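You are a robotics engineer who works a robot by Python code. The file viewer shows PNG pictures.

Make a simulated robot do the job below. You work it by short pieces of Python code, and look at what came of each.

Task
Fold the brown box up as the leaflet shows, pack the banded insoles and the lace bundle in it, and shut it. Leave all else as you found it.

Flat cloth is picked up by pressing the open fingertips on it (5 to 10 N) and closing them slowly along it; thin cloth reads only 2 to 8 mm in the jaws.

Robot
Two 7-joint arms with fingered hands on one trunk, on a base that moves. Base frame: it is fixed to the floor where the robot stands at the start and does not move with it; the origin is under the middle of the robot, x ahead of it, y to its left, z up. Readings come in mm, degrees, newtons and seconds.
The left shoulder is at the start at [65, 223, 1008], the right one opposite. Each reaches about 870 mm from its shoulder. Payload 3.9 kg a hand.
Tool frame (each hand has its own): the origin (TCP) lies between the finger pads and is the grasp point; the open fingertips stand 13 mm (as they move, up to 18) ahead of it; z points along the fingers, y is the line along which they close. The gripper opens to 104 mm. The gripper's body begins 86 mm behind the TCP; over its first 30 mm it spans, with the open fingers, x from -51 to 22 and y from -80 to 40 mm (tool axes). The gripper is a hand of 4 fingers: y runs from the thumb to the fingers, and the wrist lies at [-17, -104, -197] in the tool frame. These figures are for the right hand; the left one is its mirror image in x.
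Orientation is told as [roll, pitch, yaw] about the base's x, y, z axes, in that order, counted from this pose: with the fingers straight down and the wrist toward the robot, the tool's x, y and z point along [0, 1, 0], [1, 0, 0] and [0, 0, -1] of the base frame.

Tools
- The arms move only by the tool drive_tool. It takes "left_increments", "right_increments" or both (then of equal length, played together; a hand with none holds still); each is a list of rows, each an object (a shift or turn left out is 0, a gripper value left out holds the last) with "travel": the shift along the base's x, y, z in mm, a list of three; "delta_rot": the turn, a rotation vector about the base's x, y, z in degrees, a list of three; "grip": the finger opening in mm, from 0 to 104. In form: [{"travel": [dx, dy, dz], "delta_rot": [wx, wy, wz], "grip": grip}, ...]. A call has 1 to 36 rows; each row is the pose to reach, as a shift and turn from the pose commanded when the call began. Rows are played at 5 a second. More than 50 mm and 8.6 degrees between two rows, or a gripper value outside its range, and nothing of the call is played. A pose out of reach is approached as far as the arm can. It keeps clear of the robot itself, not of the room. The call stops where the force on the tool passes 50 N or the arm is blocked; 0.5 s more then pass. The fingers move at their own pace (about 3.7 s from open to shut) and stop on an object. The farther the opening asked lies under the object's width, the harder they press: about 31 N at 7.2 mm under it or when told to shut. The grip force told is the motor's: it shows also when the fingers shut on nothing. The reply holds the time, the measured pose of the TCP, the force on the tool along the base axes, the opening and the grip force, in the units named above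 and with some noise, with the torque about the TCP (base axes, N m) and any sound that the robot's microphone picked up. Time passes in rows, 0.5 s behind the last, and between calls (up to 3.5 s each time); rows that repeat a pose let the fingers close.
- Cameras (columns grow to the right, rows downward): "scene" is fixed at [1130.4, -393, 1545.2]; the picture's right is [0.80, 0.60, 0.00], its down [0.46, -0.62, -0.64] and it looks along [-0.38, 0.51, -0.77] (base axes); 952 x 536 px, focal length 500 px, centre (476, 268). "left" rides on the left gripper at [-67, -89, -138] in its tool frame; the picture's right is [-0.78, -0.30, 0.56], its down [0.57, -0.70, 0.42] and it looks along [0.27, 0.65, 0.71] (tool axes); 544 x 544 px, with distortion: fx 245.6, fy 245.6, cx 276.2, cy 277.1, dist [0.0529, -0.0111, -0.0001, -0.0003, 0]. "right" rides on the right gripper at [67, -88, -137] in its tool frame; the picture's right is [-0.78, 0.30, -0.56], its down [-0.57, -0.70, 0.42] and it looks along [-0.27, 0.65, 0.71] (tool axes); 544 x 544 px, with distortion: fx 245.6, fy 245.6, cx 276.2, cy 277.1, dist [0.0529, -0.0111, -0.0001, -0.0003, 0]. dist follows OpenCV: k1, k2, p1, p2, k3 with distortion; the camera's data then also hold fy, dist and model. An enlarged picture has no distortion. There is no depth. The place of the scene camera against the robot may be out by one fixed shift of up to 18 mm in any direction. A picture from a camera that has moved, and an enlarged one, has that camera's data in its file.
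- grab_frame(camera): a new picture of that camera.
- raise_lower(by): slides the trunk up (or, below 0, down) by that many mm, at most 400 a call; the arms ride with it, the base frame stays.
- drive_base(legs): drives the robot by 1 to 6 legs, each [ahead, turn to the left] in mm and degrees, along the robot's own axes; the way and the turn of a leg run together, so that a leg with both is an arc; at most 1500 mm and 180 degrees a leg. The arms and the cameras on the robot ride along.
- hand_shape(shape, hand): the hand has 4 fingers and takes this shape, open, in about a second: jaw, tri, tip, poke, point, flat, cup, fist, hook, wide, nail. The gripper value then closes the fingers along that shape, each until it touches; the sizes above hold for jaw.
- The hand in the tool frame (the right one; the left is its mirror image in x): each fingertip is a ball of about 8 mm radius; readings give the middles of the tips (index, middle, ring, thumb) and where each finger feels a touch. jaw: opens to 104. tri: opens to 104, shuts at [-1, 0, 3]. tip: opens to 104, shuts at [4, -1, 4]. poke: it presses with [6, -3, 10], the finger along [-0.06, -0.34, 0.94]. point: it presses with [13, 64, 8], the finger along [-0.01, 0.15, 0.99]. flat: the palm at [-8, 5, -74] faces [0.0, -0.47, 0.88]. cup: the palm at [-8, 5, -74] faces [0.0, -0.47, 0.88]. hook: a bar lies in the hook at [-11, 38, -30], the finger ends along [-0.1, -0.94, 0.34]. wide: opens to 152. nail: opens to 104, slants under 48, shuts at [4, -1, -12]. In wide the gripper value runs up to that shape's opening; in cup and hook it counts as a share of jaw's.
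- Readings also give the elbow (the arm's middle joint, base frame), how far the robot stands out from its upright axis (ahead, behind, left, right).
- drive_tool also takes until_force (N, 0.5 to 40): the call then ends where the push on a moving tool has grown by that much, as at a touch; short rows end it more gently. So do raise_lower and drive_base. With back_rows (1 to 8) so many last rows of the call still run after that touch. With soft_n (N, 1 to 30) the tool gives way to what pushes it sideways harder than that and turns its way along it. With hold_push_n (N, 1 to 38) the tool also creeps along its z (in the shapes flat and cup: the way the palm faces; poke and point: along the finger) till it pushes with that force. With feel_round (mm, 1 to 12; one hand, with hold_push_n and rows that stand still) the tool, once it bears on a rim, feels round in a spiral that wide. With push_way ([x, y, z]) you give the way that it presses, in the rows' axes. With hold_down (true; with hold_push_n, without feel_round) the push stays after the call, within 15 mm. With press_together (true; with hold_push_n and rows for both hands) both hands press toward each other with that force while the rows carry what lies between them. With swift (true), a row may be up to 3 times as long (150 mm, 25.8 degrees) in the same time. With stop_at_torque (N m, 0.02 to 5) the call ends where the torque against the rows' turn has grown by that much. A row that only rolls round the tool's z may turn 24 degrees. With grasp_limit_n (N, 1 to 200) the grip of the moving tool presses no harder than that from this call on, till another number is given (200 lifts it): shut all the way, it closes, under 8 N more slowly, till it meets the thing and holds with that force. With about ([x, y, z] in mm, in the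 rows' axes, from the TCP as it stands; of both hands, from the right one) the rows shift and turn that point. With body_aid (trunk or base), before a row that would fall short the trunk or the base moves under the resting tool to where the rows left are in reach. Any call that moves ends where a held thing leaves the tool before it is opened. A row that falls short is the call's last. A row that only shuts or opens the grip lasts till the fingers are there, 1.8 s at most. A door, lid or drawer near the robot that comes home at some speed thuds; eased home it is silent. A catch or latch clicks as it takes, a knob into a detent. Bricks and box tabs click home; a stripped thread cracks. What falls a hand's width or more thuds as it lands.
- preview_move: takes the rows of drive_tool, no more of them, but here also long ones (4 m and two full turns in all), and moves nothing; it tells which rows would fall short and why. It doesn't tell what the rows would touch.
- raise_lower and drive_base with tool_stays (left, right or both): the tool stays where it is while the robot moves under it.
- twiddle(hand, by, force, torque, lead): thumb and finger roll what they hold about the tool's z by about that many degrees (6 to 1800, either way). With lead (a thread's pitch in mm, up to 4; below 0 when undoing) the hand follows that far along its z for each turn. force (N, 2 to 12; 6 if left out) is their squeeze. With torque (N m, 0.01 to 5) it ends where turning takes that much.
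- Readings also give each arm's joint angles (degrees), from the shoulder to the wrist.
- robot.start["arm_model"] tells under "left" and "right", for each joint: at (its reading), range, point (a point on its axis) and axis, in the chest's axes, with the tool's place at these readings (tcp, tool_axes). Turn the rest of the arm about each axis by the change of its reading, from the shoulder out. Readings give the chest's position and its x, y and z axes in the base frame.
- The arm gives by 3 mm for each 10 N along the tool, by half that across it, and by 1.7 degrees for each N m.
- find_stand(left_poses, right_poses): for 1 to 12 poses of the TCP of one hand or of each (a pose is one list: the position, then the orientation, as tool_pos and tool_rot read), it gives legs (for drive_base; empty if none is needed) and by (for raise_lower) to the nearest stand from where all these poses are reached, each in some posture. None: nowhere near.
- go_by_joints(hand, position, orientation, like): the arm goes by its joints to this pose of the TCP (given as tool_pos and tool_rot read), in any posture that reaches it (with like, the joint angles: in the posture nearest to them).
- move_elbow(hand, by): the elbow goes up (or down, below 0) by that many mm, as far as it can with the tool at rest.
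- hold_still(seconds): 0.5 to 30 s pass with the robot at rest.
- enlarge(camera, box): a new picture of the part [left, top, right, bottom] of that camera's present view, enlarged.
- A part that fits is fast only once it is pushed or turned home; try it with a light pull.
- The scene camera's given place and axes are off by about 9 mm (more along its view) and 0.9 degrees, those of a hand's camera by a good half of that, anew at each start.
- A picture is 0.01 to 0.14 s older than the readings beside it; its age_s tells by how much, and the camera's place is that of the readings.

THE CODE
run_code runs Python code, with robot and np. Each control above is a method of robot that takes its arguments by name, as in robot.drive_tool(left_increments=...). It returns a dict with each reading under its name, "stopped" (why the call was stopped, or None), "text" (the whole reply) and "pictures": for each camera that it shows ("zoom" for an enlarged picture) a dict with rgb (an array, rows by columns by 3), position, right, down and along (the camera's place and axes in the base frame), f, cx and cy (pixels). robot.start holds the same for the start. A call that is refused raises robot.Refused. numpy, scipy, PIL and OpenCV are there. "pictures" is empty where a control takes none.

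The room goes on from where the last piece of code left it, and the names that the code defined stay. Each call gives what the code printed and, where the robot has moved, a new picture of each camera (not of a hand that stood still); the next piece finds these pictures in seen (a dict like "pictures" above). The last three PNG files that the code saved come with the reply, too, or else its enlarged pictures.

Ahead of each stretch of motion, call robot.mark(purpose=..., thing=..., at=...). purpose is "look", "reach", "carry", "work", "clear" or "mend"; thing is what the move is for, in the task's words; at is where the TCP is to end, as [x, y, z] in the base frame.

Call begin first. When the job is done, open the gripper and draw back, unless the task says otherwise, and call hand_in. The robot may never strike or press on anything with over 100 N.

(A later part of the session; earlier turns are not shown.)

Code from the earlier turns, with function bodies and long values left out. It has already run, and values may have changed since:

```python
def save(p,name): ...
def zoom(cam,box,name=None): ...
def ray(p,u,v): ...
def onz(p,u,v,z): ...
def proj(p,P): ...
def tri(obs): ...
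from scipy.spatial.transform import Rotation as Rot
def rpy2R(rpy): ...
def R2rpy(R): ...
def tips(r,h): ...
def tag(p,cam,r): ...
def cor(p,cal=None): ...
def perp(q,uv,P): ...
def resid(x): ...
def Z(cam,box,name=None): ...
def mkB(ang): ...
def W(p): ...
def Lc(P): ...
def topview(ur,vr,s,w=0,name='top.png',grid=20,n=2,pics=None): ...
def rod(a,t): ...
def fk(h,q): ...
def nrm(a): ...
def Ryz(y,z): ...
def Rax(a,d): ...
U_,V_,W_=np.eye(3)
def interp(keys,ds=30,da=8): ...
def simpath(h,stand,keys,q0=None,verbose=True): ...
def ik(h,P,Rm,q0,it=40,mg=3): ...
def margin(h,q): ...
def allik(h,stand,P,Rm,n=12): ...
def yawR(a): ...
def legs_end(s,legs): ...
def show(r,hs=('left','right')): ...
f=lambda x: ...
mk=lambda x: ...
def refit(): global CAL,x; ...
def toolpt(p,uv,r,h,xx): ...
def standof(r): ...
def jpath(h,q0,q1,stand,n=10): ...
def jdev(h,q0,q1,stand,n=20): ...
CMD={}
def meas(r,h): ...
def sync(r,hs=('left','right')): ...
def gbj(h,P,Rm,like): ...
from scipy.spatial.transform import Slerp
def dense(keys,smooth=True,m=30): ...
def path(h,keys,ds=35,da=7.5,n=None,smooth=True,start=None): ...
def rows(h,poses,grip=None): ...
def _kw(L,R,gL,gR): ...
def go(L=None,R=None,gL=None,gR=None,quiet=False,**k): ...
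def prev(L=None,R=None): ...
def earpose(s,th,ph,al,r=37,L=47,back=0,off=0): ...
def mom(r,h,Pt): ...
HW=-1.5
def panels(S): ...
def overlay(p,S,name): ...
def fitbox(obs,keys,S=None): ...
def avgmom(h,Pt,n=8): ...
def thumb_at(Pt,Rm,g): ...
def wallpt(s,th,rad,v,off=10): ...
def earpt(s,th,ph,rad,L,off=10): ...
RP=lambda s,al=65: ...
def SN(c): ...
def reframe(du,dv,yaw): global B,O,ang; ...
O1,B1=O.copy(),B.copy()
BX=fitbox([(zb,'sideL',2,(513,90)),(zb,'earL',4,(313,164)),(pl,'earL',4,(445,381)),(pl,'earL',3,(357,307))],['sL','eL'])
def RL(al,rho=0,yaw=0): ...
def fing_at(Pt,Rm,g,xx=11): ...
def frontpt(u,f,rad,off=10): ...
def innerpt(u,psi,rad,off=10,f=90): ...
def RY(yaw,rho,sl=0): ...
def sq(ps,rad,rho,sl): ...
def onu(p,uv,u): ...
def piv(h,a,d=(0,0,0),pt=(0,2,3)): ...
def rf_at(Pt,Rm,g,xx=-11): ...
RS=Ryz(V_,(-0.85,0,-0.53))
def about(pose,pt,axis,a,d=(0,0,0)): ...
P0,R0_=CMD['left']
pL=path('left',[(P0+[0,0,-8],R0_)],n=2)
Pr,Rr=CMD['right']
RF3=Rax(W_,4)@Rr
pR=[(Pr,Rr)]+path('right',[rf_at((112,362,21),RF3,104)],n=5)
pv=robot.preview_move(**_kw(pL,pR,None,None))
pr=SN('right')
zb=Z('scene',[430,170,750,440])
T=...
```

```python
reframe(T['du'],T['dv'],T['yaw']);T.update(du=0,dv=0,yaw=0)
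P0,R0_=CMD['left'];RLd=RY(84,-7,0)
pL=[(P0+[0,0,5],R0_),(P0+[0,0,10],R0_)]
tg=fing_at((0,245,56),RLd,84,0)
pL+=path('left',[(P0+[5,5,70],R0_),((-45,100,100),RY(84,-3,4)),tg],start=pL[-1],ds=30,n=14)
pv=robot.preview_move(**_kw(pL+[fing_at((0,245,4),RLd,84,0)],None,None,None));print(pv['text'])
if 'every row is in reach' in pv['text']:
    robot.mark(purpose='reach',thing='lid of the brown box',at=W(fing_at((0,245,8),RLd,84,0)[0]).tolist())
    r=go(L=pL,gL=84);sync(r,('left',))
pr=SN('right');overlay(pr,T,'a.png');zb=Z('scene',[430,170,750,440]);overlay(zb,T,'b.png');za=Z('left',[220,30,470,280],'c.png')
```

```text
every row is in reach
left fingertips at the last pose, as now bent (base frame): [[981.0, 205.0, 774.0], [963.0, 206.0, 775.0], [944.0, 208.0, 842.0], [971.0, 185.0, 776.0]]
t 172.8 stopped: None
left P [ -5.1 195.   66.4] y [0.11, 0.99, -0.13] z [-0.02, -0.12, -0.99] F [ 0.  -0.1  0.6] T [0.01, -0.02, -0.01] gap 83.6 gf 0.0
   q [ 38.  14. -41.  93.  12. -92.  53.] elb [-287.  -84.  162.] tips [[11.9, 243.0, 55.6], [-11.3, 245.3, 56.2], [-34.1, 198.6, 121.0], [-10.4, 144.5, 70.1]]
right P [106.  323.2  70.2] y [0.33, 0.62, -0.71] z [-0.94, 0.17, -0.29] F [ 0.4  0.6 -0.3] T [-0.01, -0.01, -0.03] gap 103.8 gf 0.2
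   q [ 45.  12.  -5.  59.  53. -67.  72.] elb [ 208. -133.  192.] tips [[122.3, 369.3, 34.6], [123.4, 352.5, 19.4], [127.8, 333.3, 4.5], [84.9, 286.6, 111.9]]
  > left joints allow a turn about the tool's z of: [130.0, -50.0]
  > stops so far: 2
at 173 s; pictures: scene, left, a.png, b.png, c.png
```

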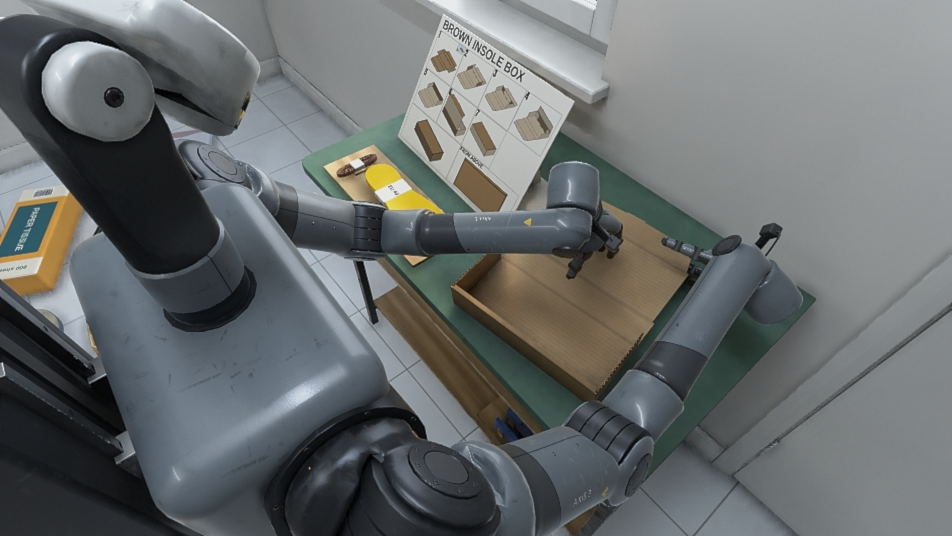

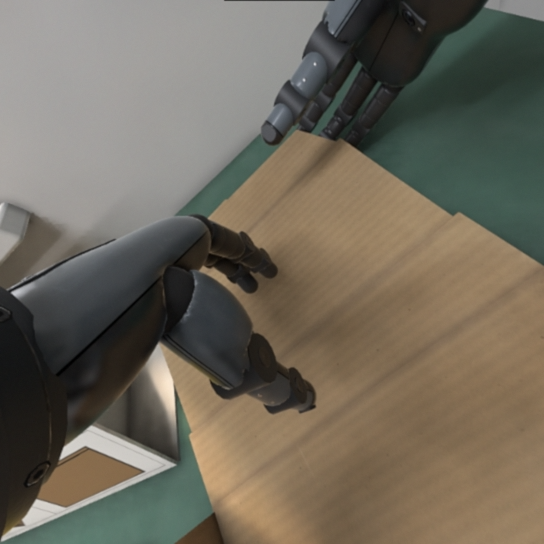

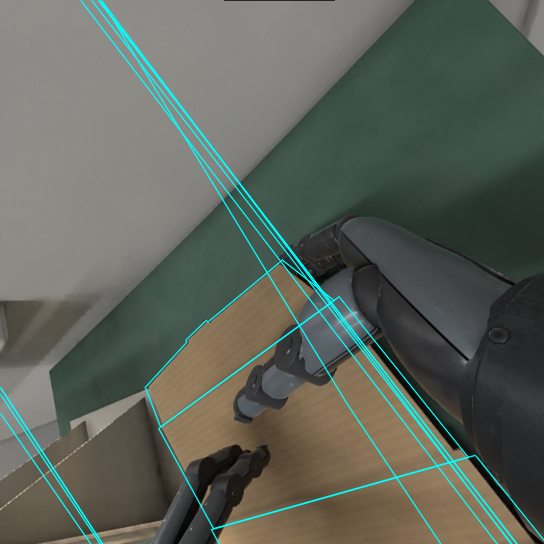

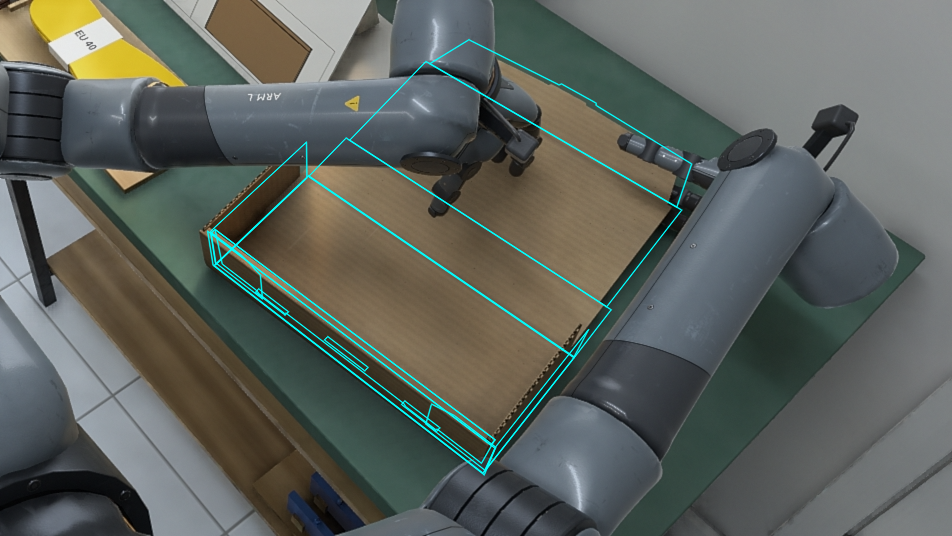

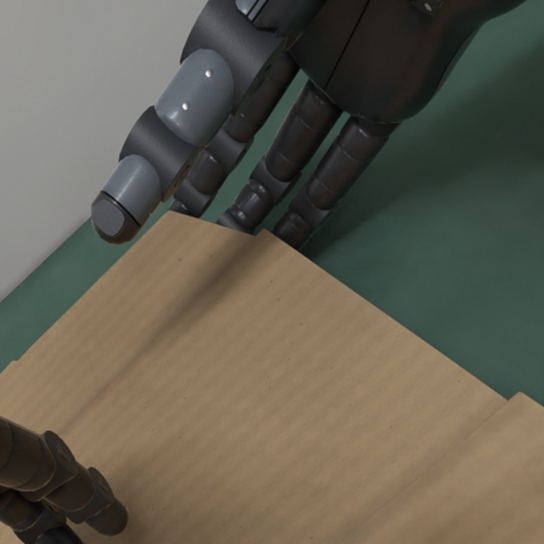

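```python
robot.mark(purpose='work',thing='pin the lid and fold the tuck flap of the brown box',at=W(fing_at((0,245,8),RLd,84,0)[0]).tolist())
Pr,Rr=CMD['right'];RF4=Rax(U_,20)@Rr
RF4=Ryz(RF4[:,1],(-0.96,0.12,-0.25));print(RF4)
pL=path('left',[fing_at((0,245,11),RLd,84,0)],n=8)
pR=[(Pr,Rr)]*3+path('right',[rf_at((118,355,29),RF4,104)],n=5)
print([np.round(pR[-1][0]+RF4@t,1) for t in np.array(r['right_fingertips'])])
pv=robot.preview_move(**_kw(pL,pR,None,None));print(pv['text'])
if 'every row is in reach' in pv['text']:
    r=go(L=pL,R=pR)
BX.update(t=50)
pr=SN('right');overlay(pr,BX,'a.png');zb=Z('scene',[430,170,750,440]);overlay(zb,BX,'b.png');za=Z('left',[220,0,500,280]);overlay(za,BX,'c.png')
```

```text
[[-0.2  0.2 -1. ]
 [ 0.5  0.8  0.1]
 [ 0.8 -0.5 -0.3]]
[array([115.5, 366.5,  48.4]), array([118.6, 355.3,  28.9]), array([125.3, 342.1,   9.1]), array([ 91.1, 260.2,  96.8])]
every row is in reach
left fingertips at the last pose, as now bent (base frame): [[993.0, 245.0, 774.0], [972.0, 249.0, 774.0], [943.0, 205.0, 839.0], [962.0, 149.0, 787.0]]
right fingertips at the last pose, as now bent (base frame): [[1111.0, 355.0, 811.0], [1112.0, 343.0, 792.0], [1118.0, 329.0, 772.0], [1076.0, 251.0, 860.0]]
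t 174.8 stopped: None
left P [ -5.1 198.5  27.2] y [0.1, 0.99, -0.1] z [-0.01, -0.1, -0.99] F [-2.8 -0.8 10.4] T [0.51, 0.13, 0.1] gap 82.5 gf 0.0
   q [ 35.  14. -43.  90.   9. -86.  55.] elb [-292.  -98.  151.] tips [[10.6, 245.1, 18.7], [-11.4, 247.2, 19.7], [-34.9, 200.6, 81.4], [-10.0, 147.9, 29.7]]
right P [107.3 310.1  65.3] y [0.23, 0.84, -0.49] z [-0.96, 0.12, -0.25] F [ 0.8  0.8 -5.3] T [-0.26, 0.01, -0.04] gap 101.8 gf 0.0
   q [ 39.  12.  -1.  62.  62. -61.  49.] elb [ 213. -157.  172.] tips [[116.6, 366.3, 45.0], [121.1, 357.2, 24.1], [126.4, 341.7, 5.9], [91.9, 260.4, 94.1]]
  > left_touch: [[-7.0, 54.7, 10.9], [13.5, 49.0, 11.4], -, -]
  > right_touch: [-, [-8.3, 59.7, 1.6], -, -]
  > left joints allow a turn about the tool's z of: [120.0, -80.0]
  > right joints allow a turn about the tool's z of: [50.0, -50.0]
  > stops so far: 2
at 175 s; pictures: scene, right, left, a.png, b.png, c.png
```

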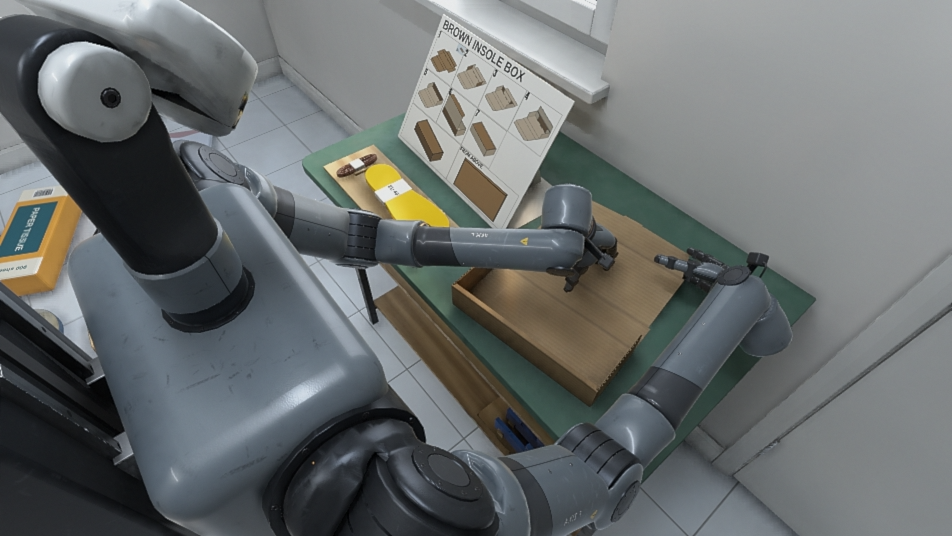

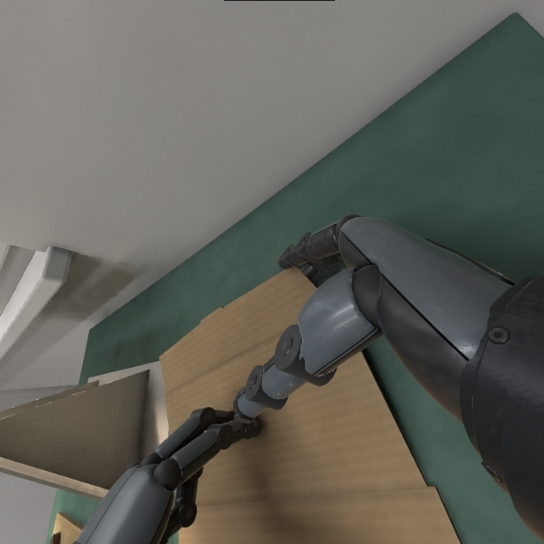

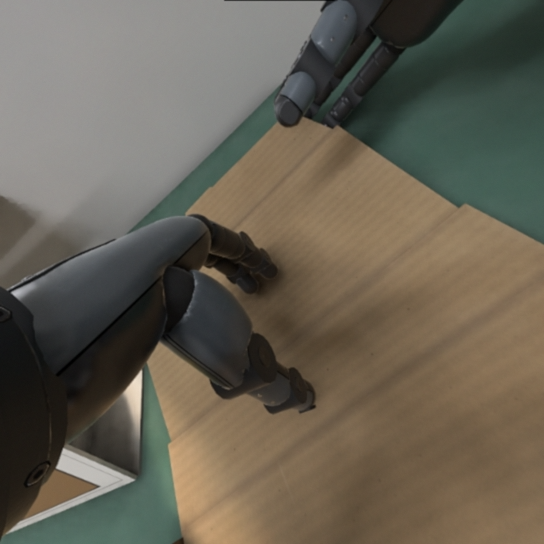

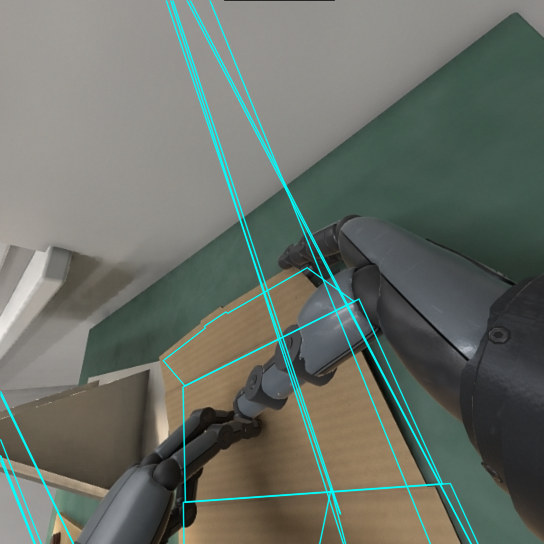

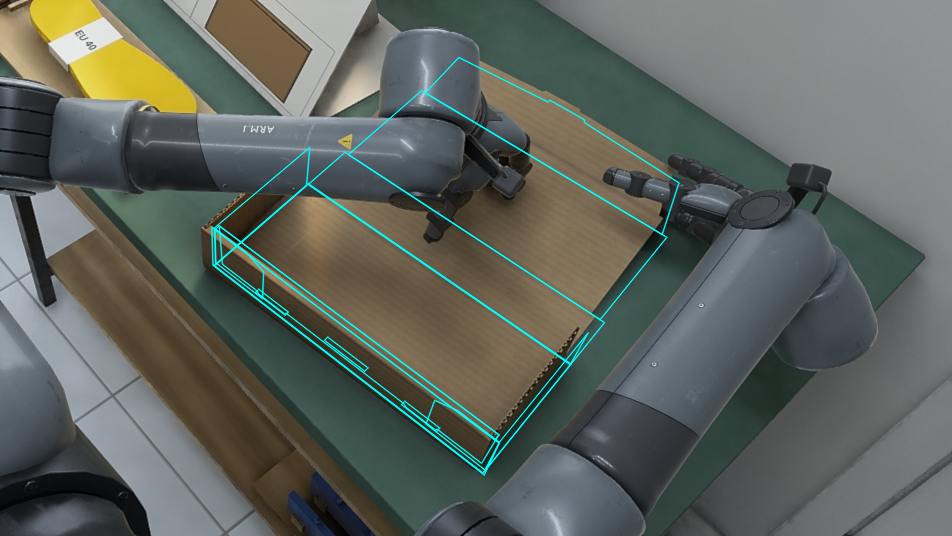

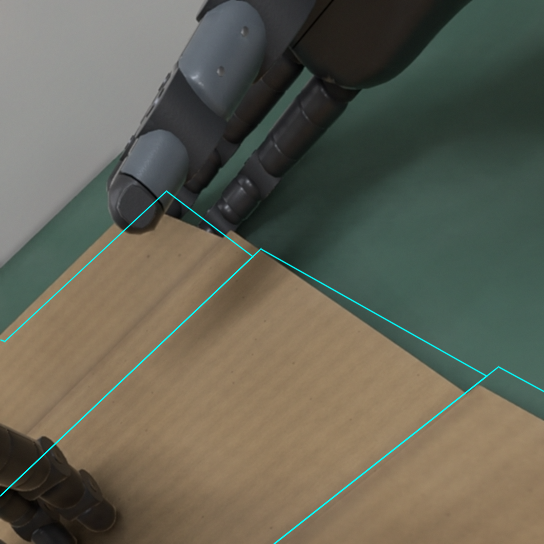

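```python
P0,R0_=CMD['left']
r=go(L=[(P0+[0,0,-4],R0_),(P0+[0,0,-8],R0_)]+[(P0+[0,0,-10],R0_)]*3,hold_push_n=28,hold_down=True,push_way=[0,0,-1])
Pr,Rr=CMD['right']
r=go(R=path('right',[(Pr+[-9,3,-1],Rr),(Pr+[-18,1,0],Rr)],n=4))
pr=SN('right');overlay(pr,BX,'a.png');zb=Z('scene',[430,170,750,440]);overlay(zb,BX,'b.png');za=Z('left',[220,0,500,280]);overlay(za,BX,'c.png')
```

```text
t 176.3 stopped: None
left P [ -4.6 199.2  16.3] y [0.09, 0.99, -0.08] z [-0.0, -0.08, -1.0] F [-3.  -4.1 24.6] T [1.08, 0.21, 0.21] gap 82.8 gf 0.0
   q [ 34.  14. -44.  89.   7. -83.  56.] elb [-292. -104.  148.] tips [[11.6, 247.7, 8.8], [-11.1, 248.1, 10.1], [-34.5, 199.8, 70.5], [-9.2, 148.6, 17.5]]
right P [107.  308.8  67.6] y [0.23, 0.84, -0.49] z [-0.96, 0.12, -0.25] F [ 0.5  2.4 -5. ] T [-0.18, 0.06, -0.02] gap 103.7 gf 0.0
   q [ 39.  12.  -1.  62.  62. -61.  49.] elb [ 213. -156.  170.] tips [[116.3, 365.2, 47.6], [118.5, 354.0, 28.4], [126.1, 340.8, 8.4], [91.7, 259.0, 96.1]]
  > left_mean force: [-3.77, -2.13, 22.18]
  > left_still pressing with: 28
  > left_touch: [-, [11.1, 48.0, 11.5], -, -]
  > right_mean force: [1.02, 1.65, -5.75]
  > right_touch: [-, [-9.6, 54.3, 1.8], -, -]
  > left joints allow a turn about the tool's z of: [120.0, -80.0]
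  > stops so far: 2
t 177.6 stopped: None
left P [ -5.  197.8  15.1] y [0.09, 0.99, -0.06] z [-0.01, -0.06, -1.0] F [-5.  -5.4 28. ] T [1.27, 0.27, 0.3] gap 83.6 gf 0.1
   q [ 34.  14. -44.  89.   7. -83.  56.] elb [-293. -103.  147.] tips [[11.1, 246.4, 8.2], [-12.1, 247.1, 8.3], [-34.7, 197.7, 69.4], [-9.5, 147.1, 15.7]]
right P [ 93.9 309.6  70.9] y [0.24, 0.84, -0.48] z [-0.96, 0.13, -0.26] F [ 3.9  4.7 -1.7] T [0.07, -0.17, -0.09] gap 104.0 gf 0.0
   q [ 39.  13.  -6.  64.  63. -58.  52.] elb [ 216. -158.  171.] tips [[103.7, 366.1, 51.6], [106.1, 354.8, 31.6], [114.5, 343.4, 11.9], [78.1, 259.6, 98.8]]
  > left_still pressing with: 28
  > left_touch: [-, [11.1, 48.8, 12.2], -, -]
  > right_touch: [-, [-11.0, 54.1, 1.4], [-35.1, 55.7, -13.5], -]
  > right joints allow a turn about the tool's z of: [50.0, -50.0]
  > stops so far: 2
at 178 s; pictures: scene, right, left, a.png, b.png, c.png
```

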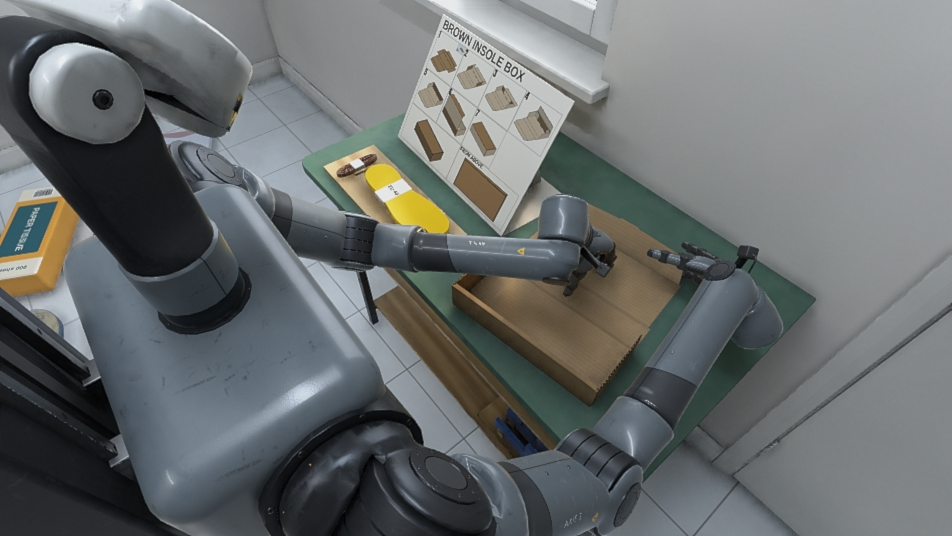

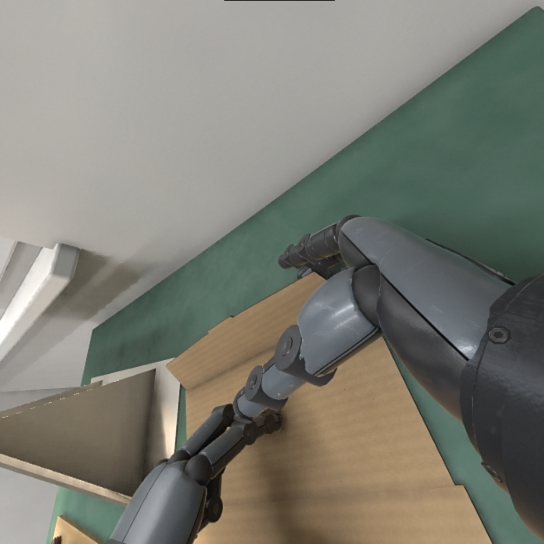

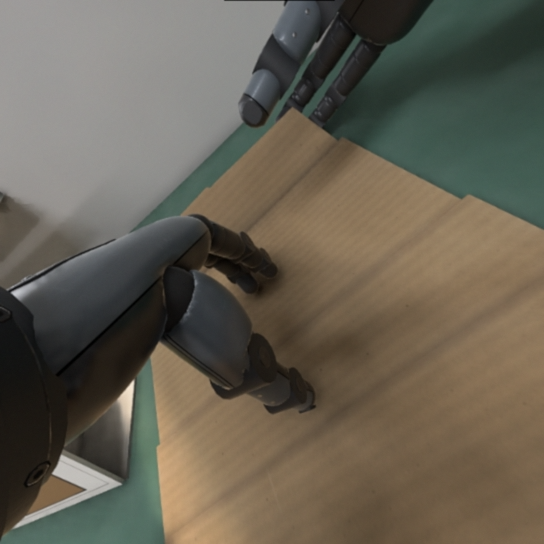

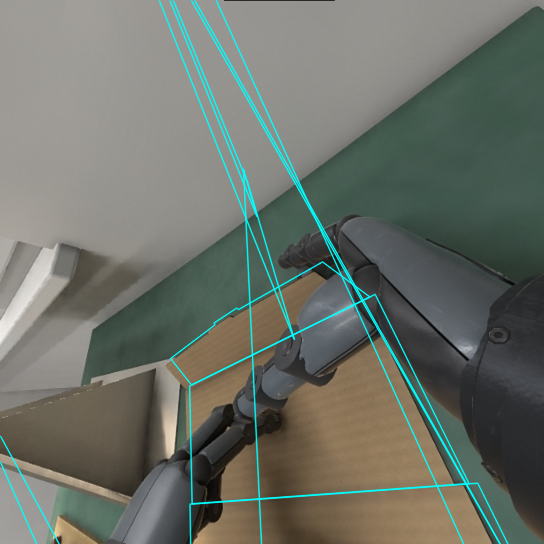

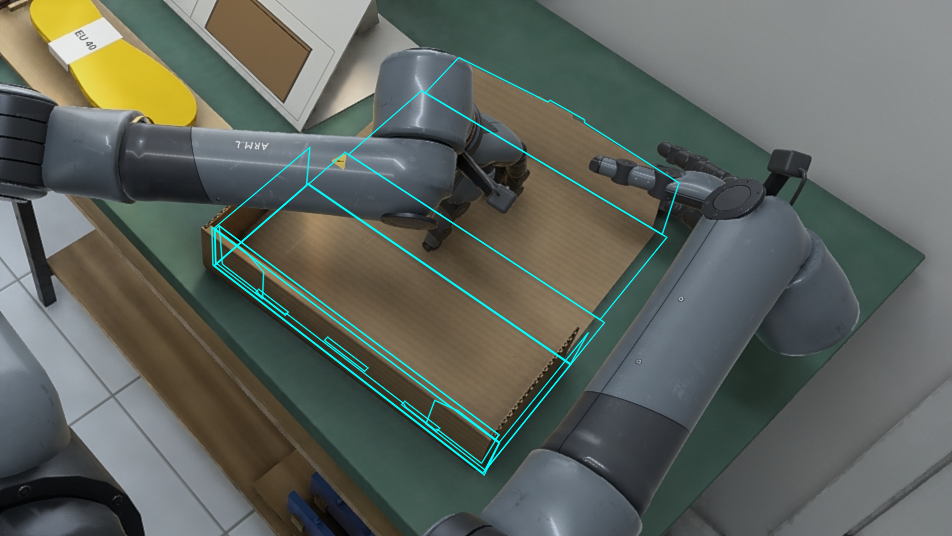

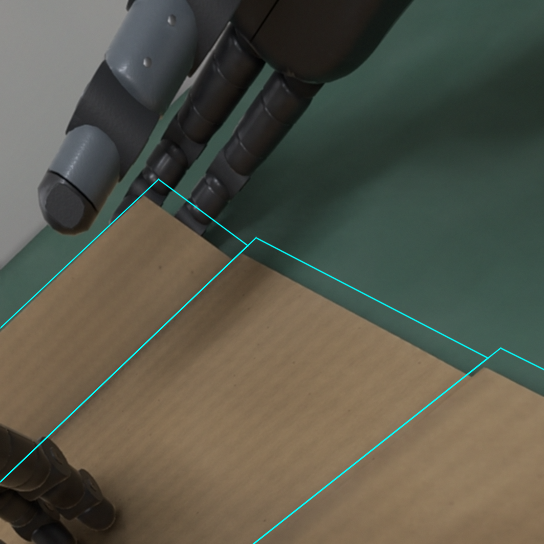

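```python
p=Z('scene',[430,170,750,440],'a.png'); overlay(p,BX,'a.png')
pl=SN('left');overlay(pl,BX,'b.png');pr=SN('right');overlay(pr,BX,'c.png')
```

```text
at 178 s; pictures: a.png, b.png, c.png
```

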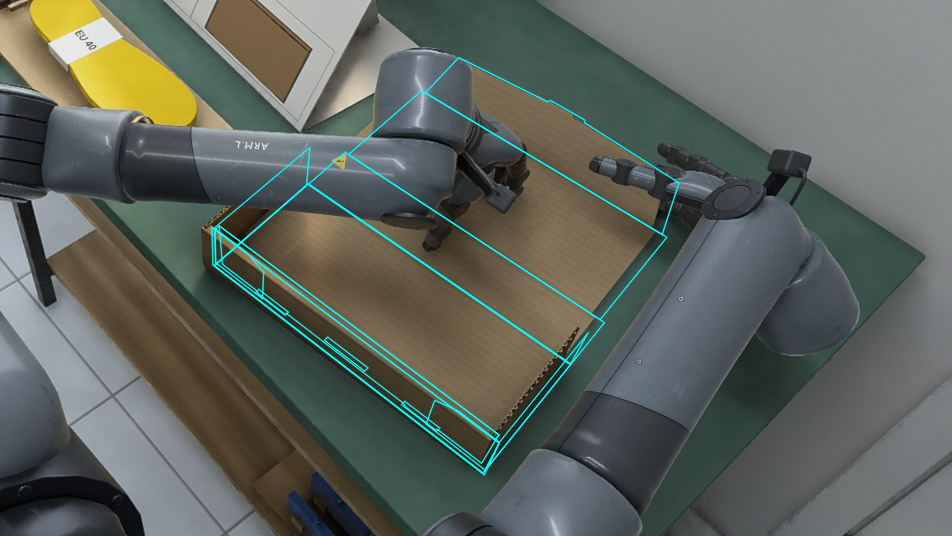

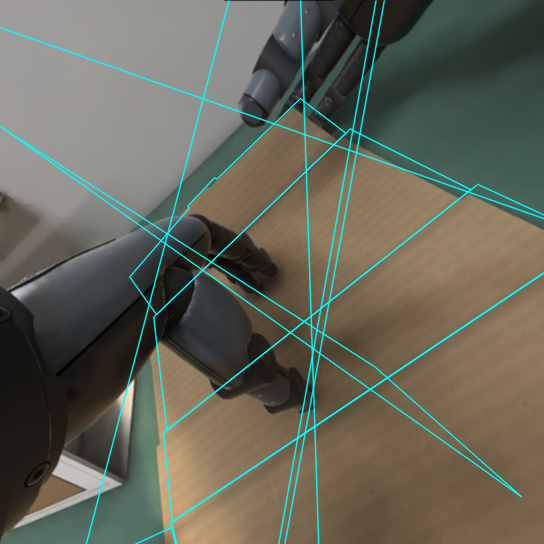

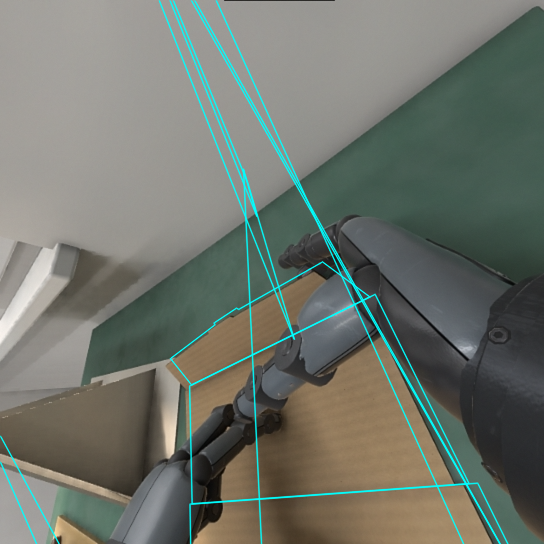

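```python
reframe(-7,0,0)
R0=CMD['right'][1]
sl_=Slerp([50,105],Rot.from_matrix([R0,RS]))
FT=np.array([[11.7,59.3,2.9],[-11.4,59.9,4.3],[-35,60.5,0]])
def flappose(t,rr_,ur,off=9,Rm=None):
    Rm=sl_(min(max(t,50),105)).as_matrix() if Rm is None else Rm
    d=np.array([0,np.cos(np.radians(t)),np.sin(np.radians(t))]);n=np.array([0,d[2],-d[1]])
    H=np.array([ur,322.3,HW]);ring=H+rr_*d
    P=ring-Rm@FT[2];T=P+FT@Rm.T
    o=[(x-H)@n for x in T if (x-H)@d<56]
    return P+n*(off-min(o)),Rm
print(CMD['right'][0], (CMD['right'][0]+FT@R0.T))
keys=[flappose(t,a,u) for t,a,u in[(70,25,118),(90,28,116),(110,36,114),(130,41,113),(145,42,113),(157,42,113)]]
for P,Rm in keys: print(np.round(P),np.round(P+FT@Rm.T).tolist(),np.round(P+Rm@[0,-59,1]))
pp=path('right',keys,ds=9,da=4);print(len(pp));prev(R=pp)
```

```text
[ 95.3 311.1  68.4] [[104.5 367.5  48.4]
 [106.8 356.   28.5]
 [114.7 343.5   9.5]]
[ 97. 295.  69.] [[101.0, 355.0, 60.0], [107.0, 347.0, 38.0], [118.0, 339.0, 19.0]] [ 86. 240.  87.]
[ 95. 277.  65.] [[93.0, 337.0, 67.0], [102.0, 334.0, 45.0], [116.0, 331.0, 27.0]] [ 90. 219.  73.]
[ 95. 258.  65.] [[87.0, 317.0, 74.0], [98.0, 318.0, 53.0], [114.0, 318.0, 35.0]] [ 95. 199.  65.]
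[ 94. 242.  65.] [[86.0, 302.0, 74.0], [97.0, 302.0, 53.0], [113.0, 303.0, 36.0]] [ 94. 183.  65.]
[ 94. 233.  60.] [[86.0, 292.0, 68.0], [97.0, 292.0, 48.0], [113.0, 293.0, 30.0]] [ 94. 174.  59.]
[ 94. 227.  53.] [[86.0, 286.0, 61.0], [97.0, 287.0, 41.0], [113.0, 287.0, 23.0]] [ 94. 168.  52.]
15
every row is in reach
right fingertips at the last pose, as now bent (base frame): [[1066.0, 278.0, 824.0], [1077.0, 278.0, 804.0], [1094.0, 278.0, 786.0], [1062.0, 159.0, 815.0]]
at 178 s; pictures: scene
```

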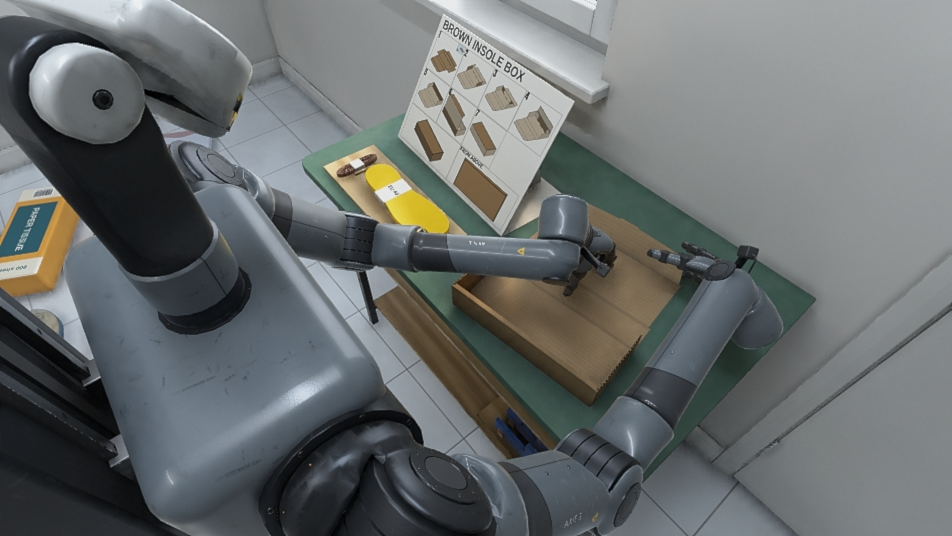

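```python
robot.mark(purpose='work',thing='tuck flap of the brown box',at=W(keys[-1][0]).tolist())
r=go(R=pp,until_force=16)
p=Z('scene',[430,170,750,440]); S=dict(BX,t=155); overlay(p,S,'a.png')
pl=SN('left');save(pl,'b.png');pr=SN('right');save(pr,'c.png')
```

```text
t 181.8 stopped: None
left P [  1.9 196.6  15.5] y [0.09, 0.99, -0.07] z [-0.0, -0.07, -1.0] F [-4.6 -8.5 27.6] T [1.26, 0.26, 0.3] gap 84.5 gf 0.1
   q [ 34.  14. -44.  89.   7. -83.  56.] elb [-286. -103.  147.] tips [[18.0, 245.1, 8.4], [-3.9, 247.3, 8.0], [-27.9, 196.6, 69.8], [-2.7, 145.9, 16.3]]
right P [ 95.8 224.4  59.7] y [0.0, 1.0, 0.02] z [-0.85, 0.01, -0.53] F [-1.   3.5  2.3] T [0.24, -0.07, 0.09] gap 104.0 gf 0.1
   q [ 23.  17.  -8.  85.  69. -58.  17.] elb [ 247. -229.  130.] tips [[87.3, 283.6, 69.2], [98.4, 284.5, 48.9], [113.7, 283.3, 30.6], [94.5, 165.1, 57.6]]
  > left_still pressing with: 28
  > left_touch: [-, [10.8, 50.6, 13.4], -, -]
  > right_touch: [-, -, [-39.4, 54.5, 3.1], -]
  > right joints allow a turn about the tool's z of: [120.0, -60.0]
  > stops so far: 2
at 182 s; pictures: scene, right, a.png, b.png, c.png
```

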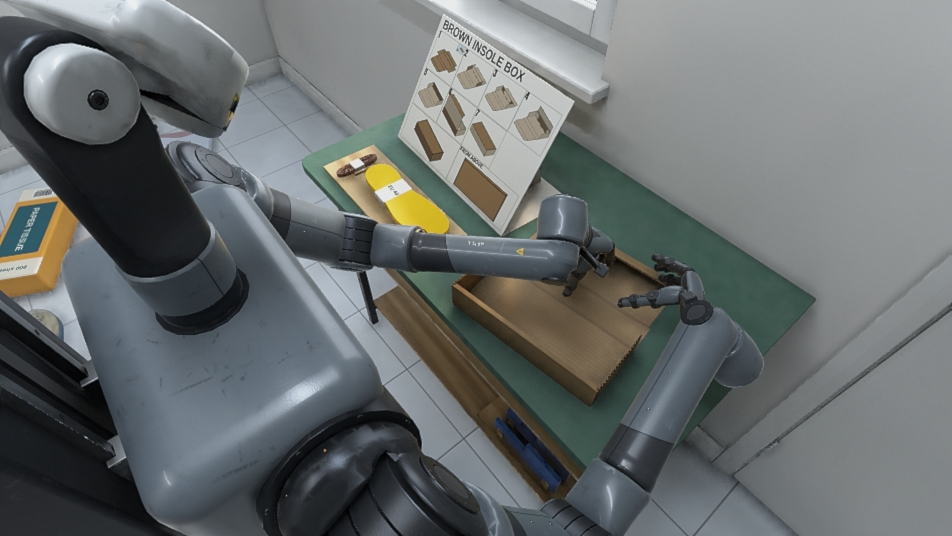

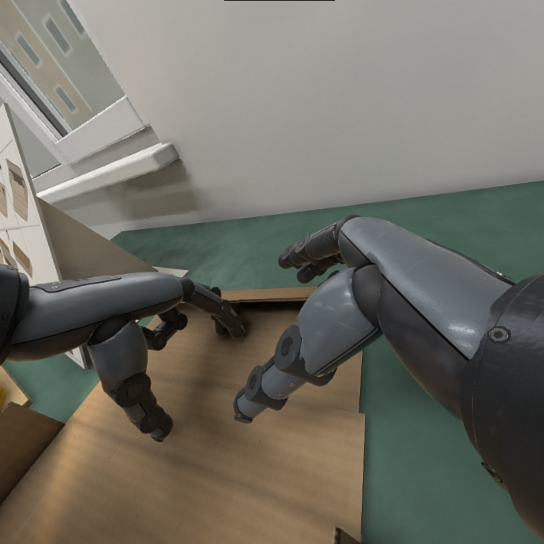

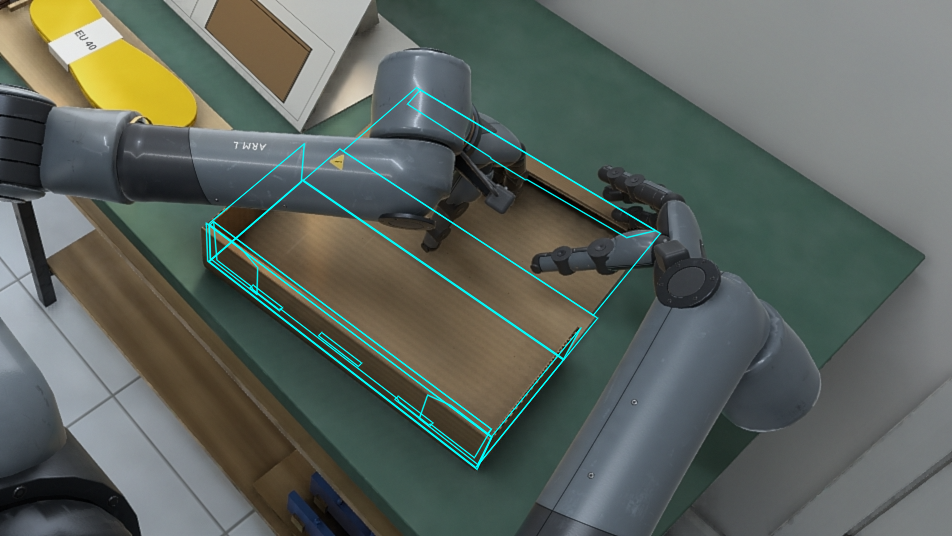

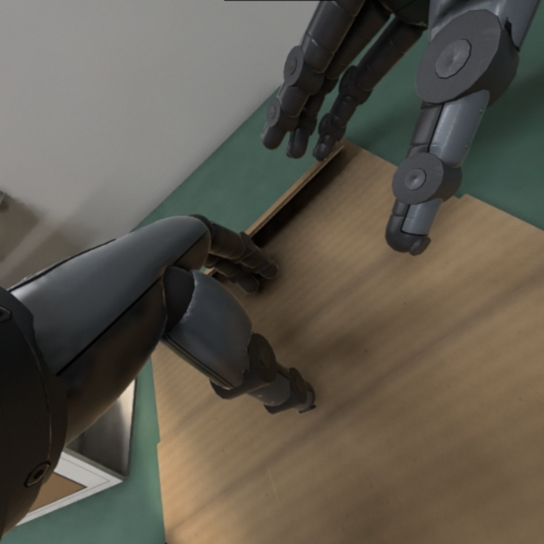

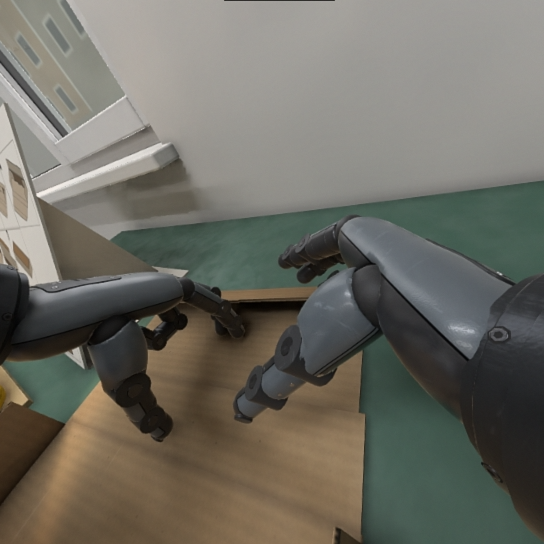

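```python
pl=Z('left',[230,90,400,260]);overlay(pl,dict(BX,t=150),'a.png');save(pl,'b.png')
pr=Z('right',[190,220,380,410]);overlay(pr,dict(BX,t=150),'c.png')
```

```text
at 182 s; pictures: a.png, b.png, c.png
```

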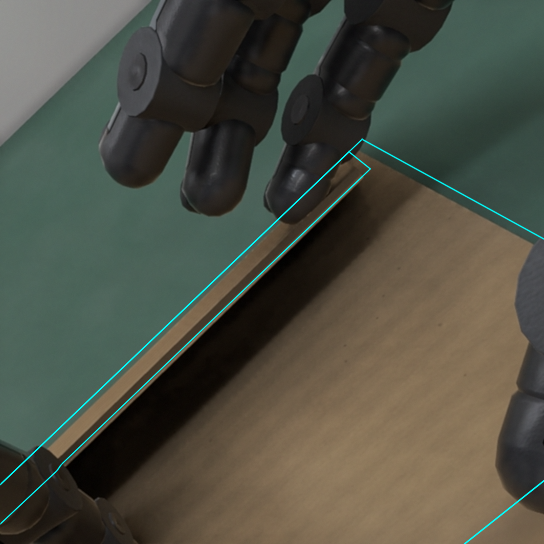

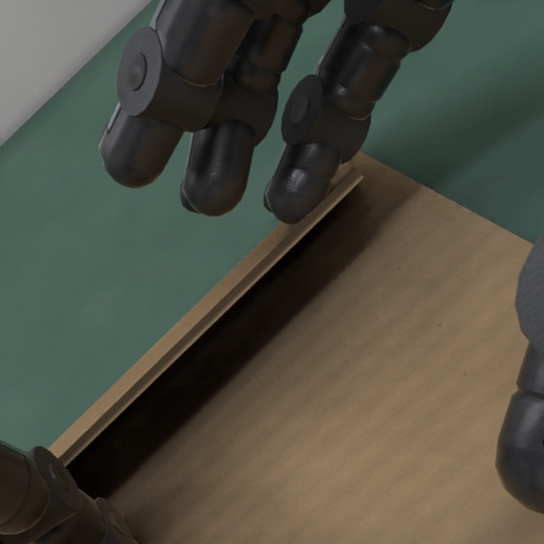

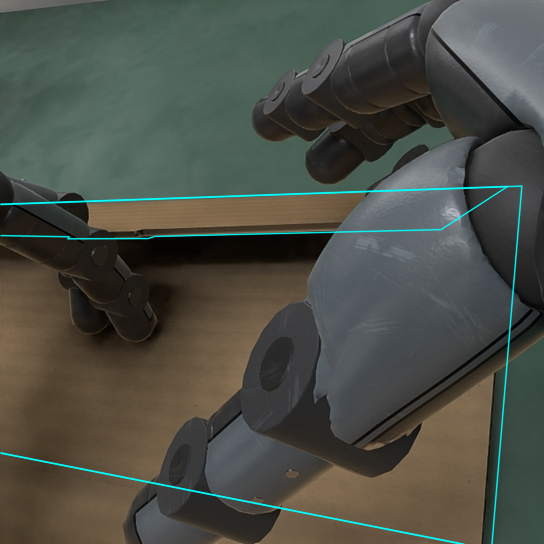

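```python
print('box corners in table frame',[np.round((W(c)-O1)@B1).tolist() for c in[(-153,-3,0),(153,-3,0),(-147,322,0)]])
sync(r,('right',))
vh=320.5
n=19;Rp=[];gs=[]
ring0=Lc(tips(r,'right'))[2];P0=CMD['right'][0]
for i in range(1,n+1):
    s=i/n;g=104-(104-8)*s
    e=min(s/0.8,1);e=e*e*(3-2*e)
    t=np.radians(151-61*e);rr_=48-(48-16)*e**1.5
    d=np.array([0,np.cos(t),np.sin(t)]);nn=np.array([0,d[2],-d[1]])
    ring=np.array([113.7+12*e,vh,HW])+rr_*d+9.5*nn
    P=ring-RS@np.array([-30-5*g/104,g/2+8,0]);Rp.append((P,RS));gs.append(g)
    if i%2: print(i,round(g),round(np.degrees(t)),np.round(P),np.round(ring),'thumb',np.round(P+RS@[0,-g/2-8.7,3]),'tip',np.round(np.array([0,vh,0])+52*d))
print(P0,ring0)
```

```text
box corners in table frame [[-165.0, 0.0, 0.0], [137.0, 44.0, 0.0], [-206.0, 323.0, 0.0]]
1 99 150 [ 95. 226.  60.] [114. 284.  31.] thumb [ 93. 168.  58.] tip [  0. 275.  26.]
3 89 145 [ 97. 235.  62.] [115. 288.  33.] thumb [ 94. 182.  61.] tip [  0. 278.  30.]
5 79 136 [ 99. 248.  65.] [117. 296.  36.] thumb [ 96. 200.  63.] tip [  0. 283.  36.]
7 69 124 [101. 264.  64.] [119. 307.  36.] thumb [ 99. 221.  62.] tip [  0. 291.  43.]
9 59 112 [104. 280.  59.] [121. 317.  31.] thumb [101. 242.  58.] tip [  0. 301.  48.]
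11 48 101 [106. 293.  52.] [123. 325.  24.] thumb [104. 260.  50.] tip [  0. 310.  51.]
13 38 93 [108. 302.  45.] [125. 329.  18.] thumb [106. 274.  43.] tip [  0. 317.  52.]
15 28 90 [109. 308.  41.] [126. 330.  15.] thumb [107. 285.  40.] tip [  0. 320.  52.]
17 18 90 [109. 313.  41.] [126. 330.  14.] thumb [107. 295.  39.] tip [  0. 320.  52.]
19 8 90 [110. 318.  40.] [126. 330.  14.] thumb [107. 305.  39.] tip [  0. 320.  52.]
[ 95.8 224.4  59.7] [113.7 283.3  30.6]
at 182 s; pictures: none, as the robot has not moved
```

```python
Pe=np.array([109.5,320.5,40.5])
Rp2=Rp+[(Pe,RS)]*2;gs2=gs+[0,0]
robot.mark(purpose='work',thing='tuck flap of the brown box',at=W(Pe).tolist())
r=go(R=Rp2,gR=gs2,grasp_limit_n=20)
p=Z('scene',[430,170,750,440]); BX['t']=90; overlay(p,BX,'a.png')
pl=SN('left');save(pl,'b.png');pr=Z('right',[150,180,400,430]);overlay(pr,BX,'c.png')
```

```text
t 186.6 stopped: None
left P [  2.  196.9  15. ] y [0.09, 0.99, -0.06] z [-0.01, -0.06, -1.0] F [-5.8 -6.4 26.8] T [1.3, 0.28, 0.31] gap 84.3 gf 0.0
   q [ 34.  14. -44.  89.   6. -83.  56.] elb [-286. -103.  147.] tips [[18.0, 245.5, 8.1], [-3.9, 247.7, 7.7], [-27.7, 196.7, 69.3], [-2.3, 146.2, 15.6]]
right P [108.6 319.3  37.3] y [0.0, 1.0, -0.01] z [-0.85, -0.0, -0.52] F [ 0.9 -1.3 -0.3] T [-0.06, -0.05, -0.09] gap 16.0 gf 20.6
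   q [ 51.  14.  -5.  37.  80. -56.  -4.] elb [ 221. -115.  221.] tips [[102.1, 333.1, 42.4], [112.3, 333.3, 27.1], [123.9, 333.1, 9.3], [109.5, 318.4, 39.6]]
  > left_still pressing with: 28
  > left_touch: [-, [10.8, 50.3, 13.5], -, -]
  > right_touch: [[9.1, 9.0, 2.1], -, -, [0.2, 4.4, -0.9]]
  > right joints allow a turn about the tool's z of: [60.0, 0.0]
  > stops so far: 2
at 187 s; pictures: scene, right, a.png, b.png, c.png
```

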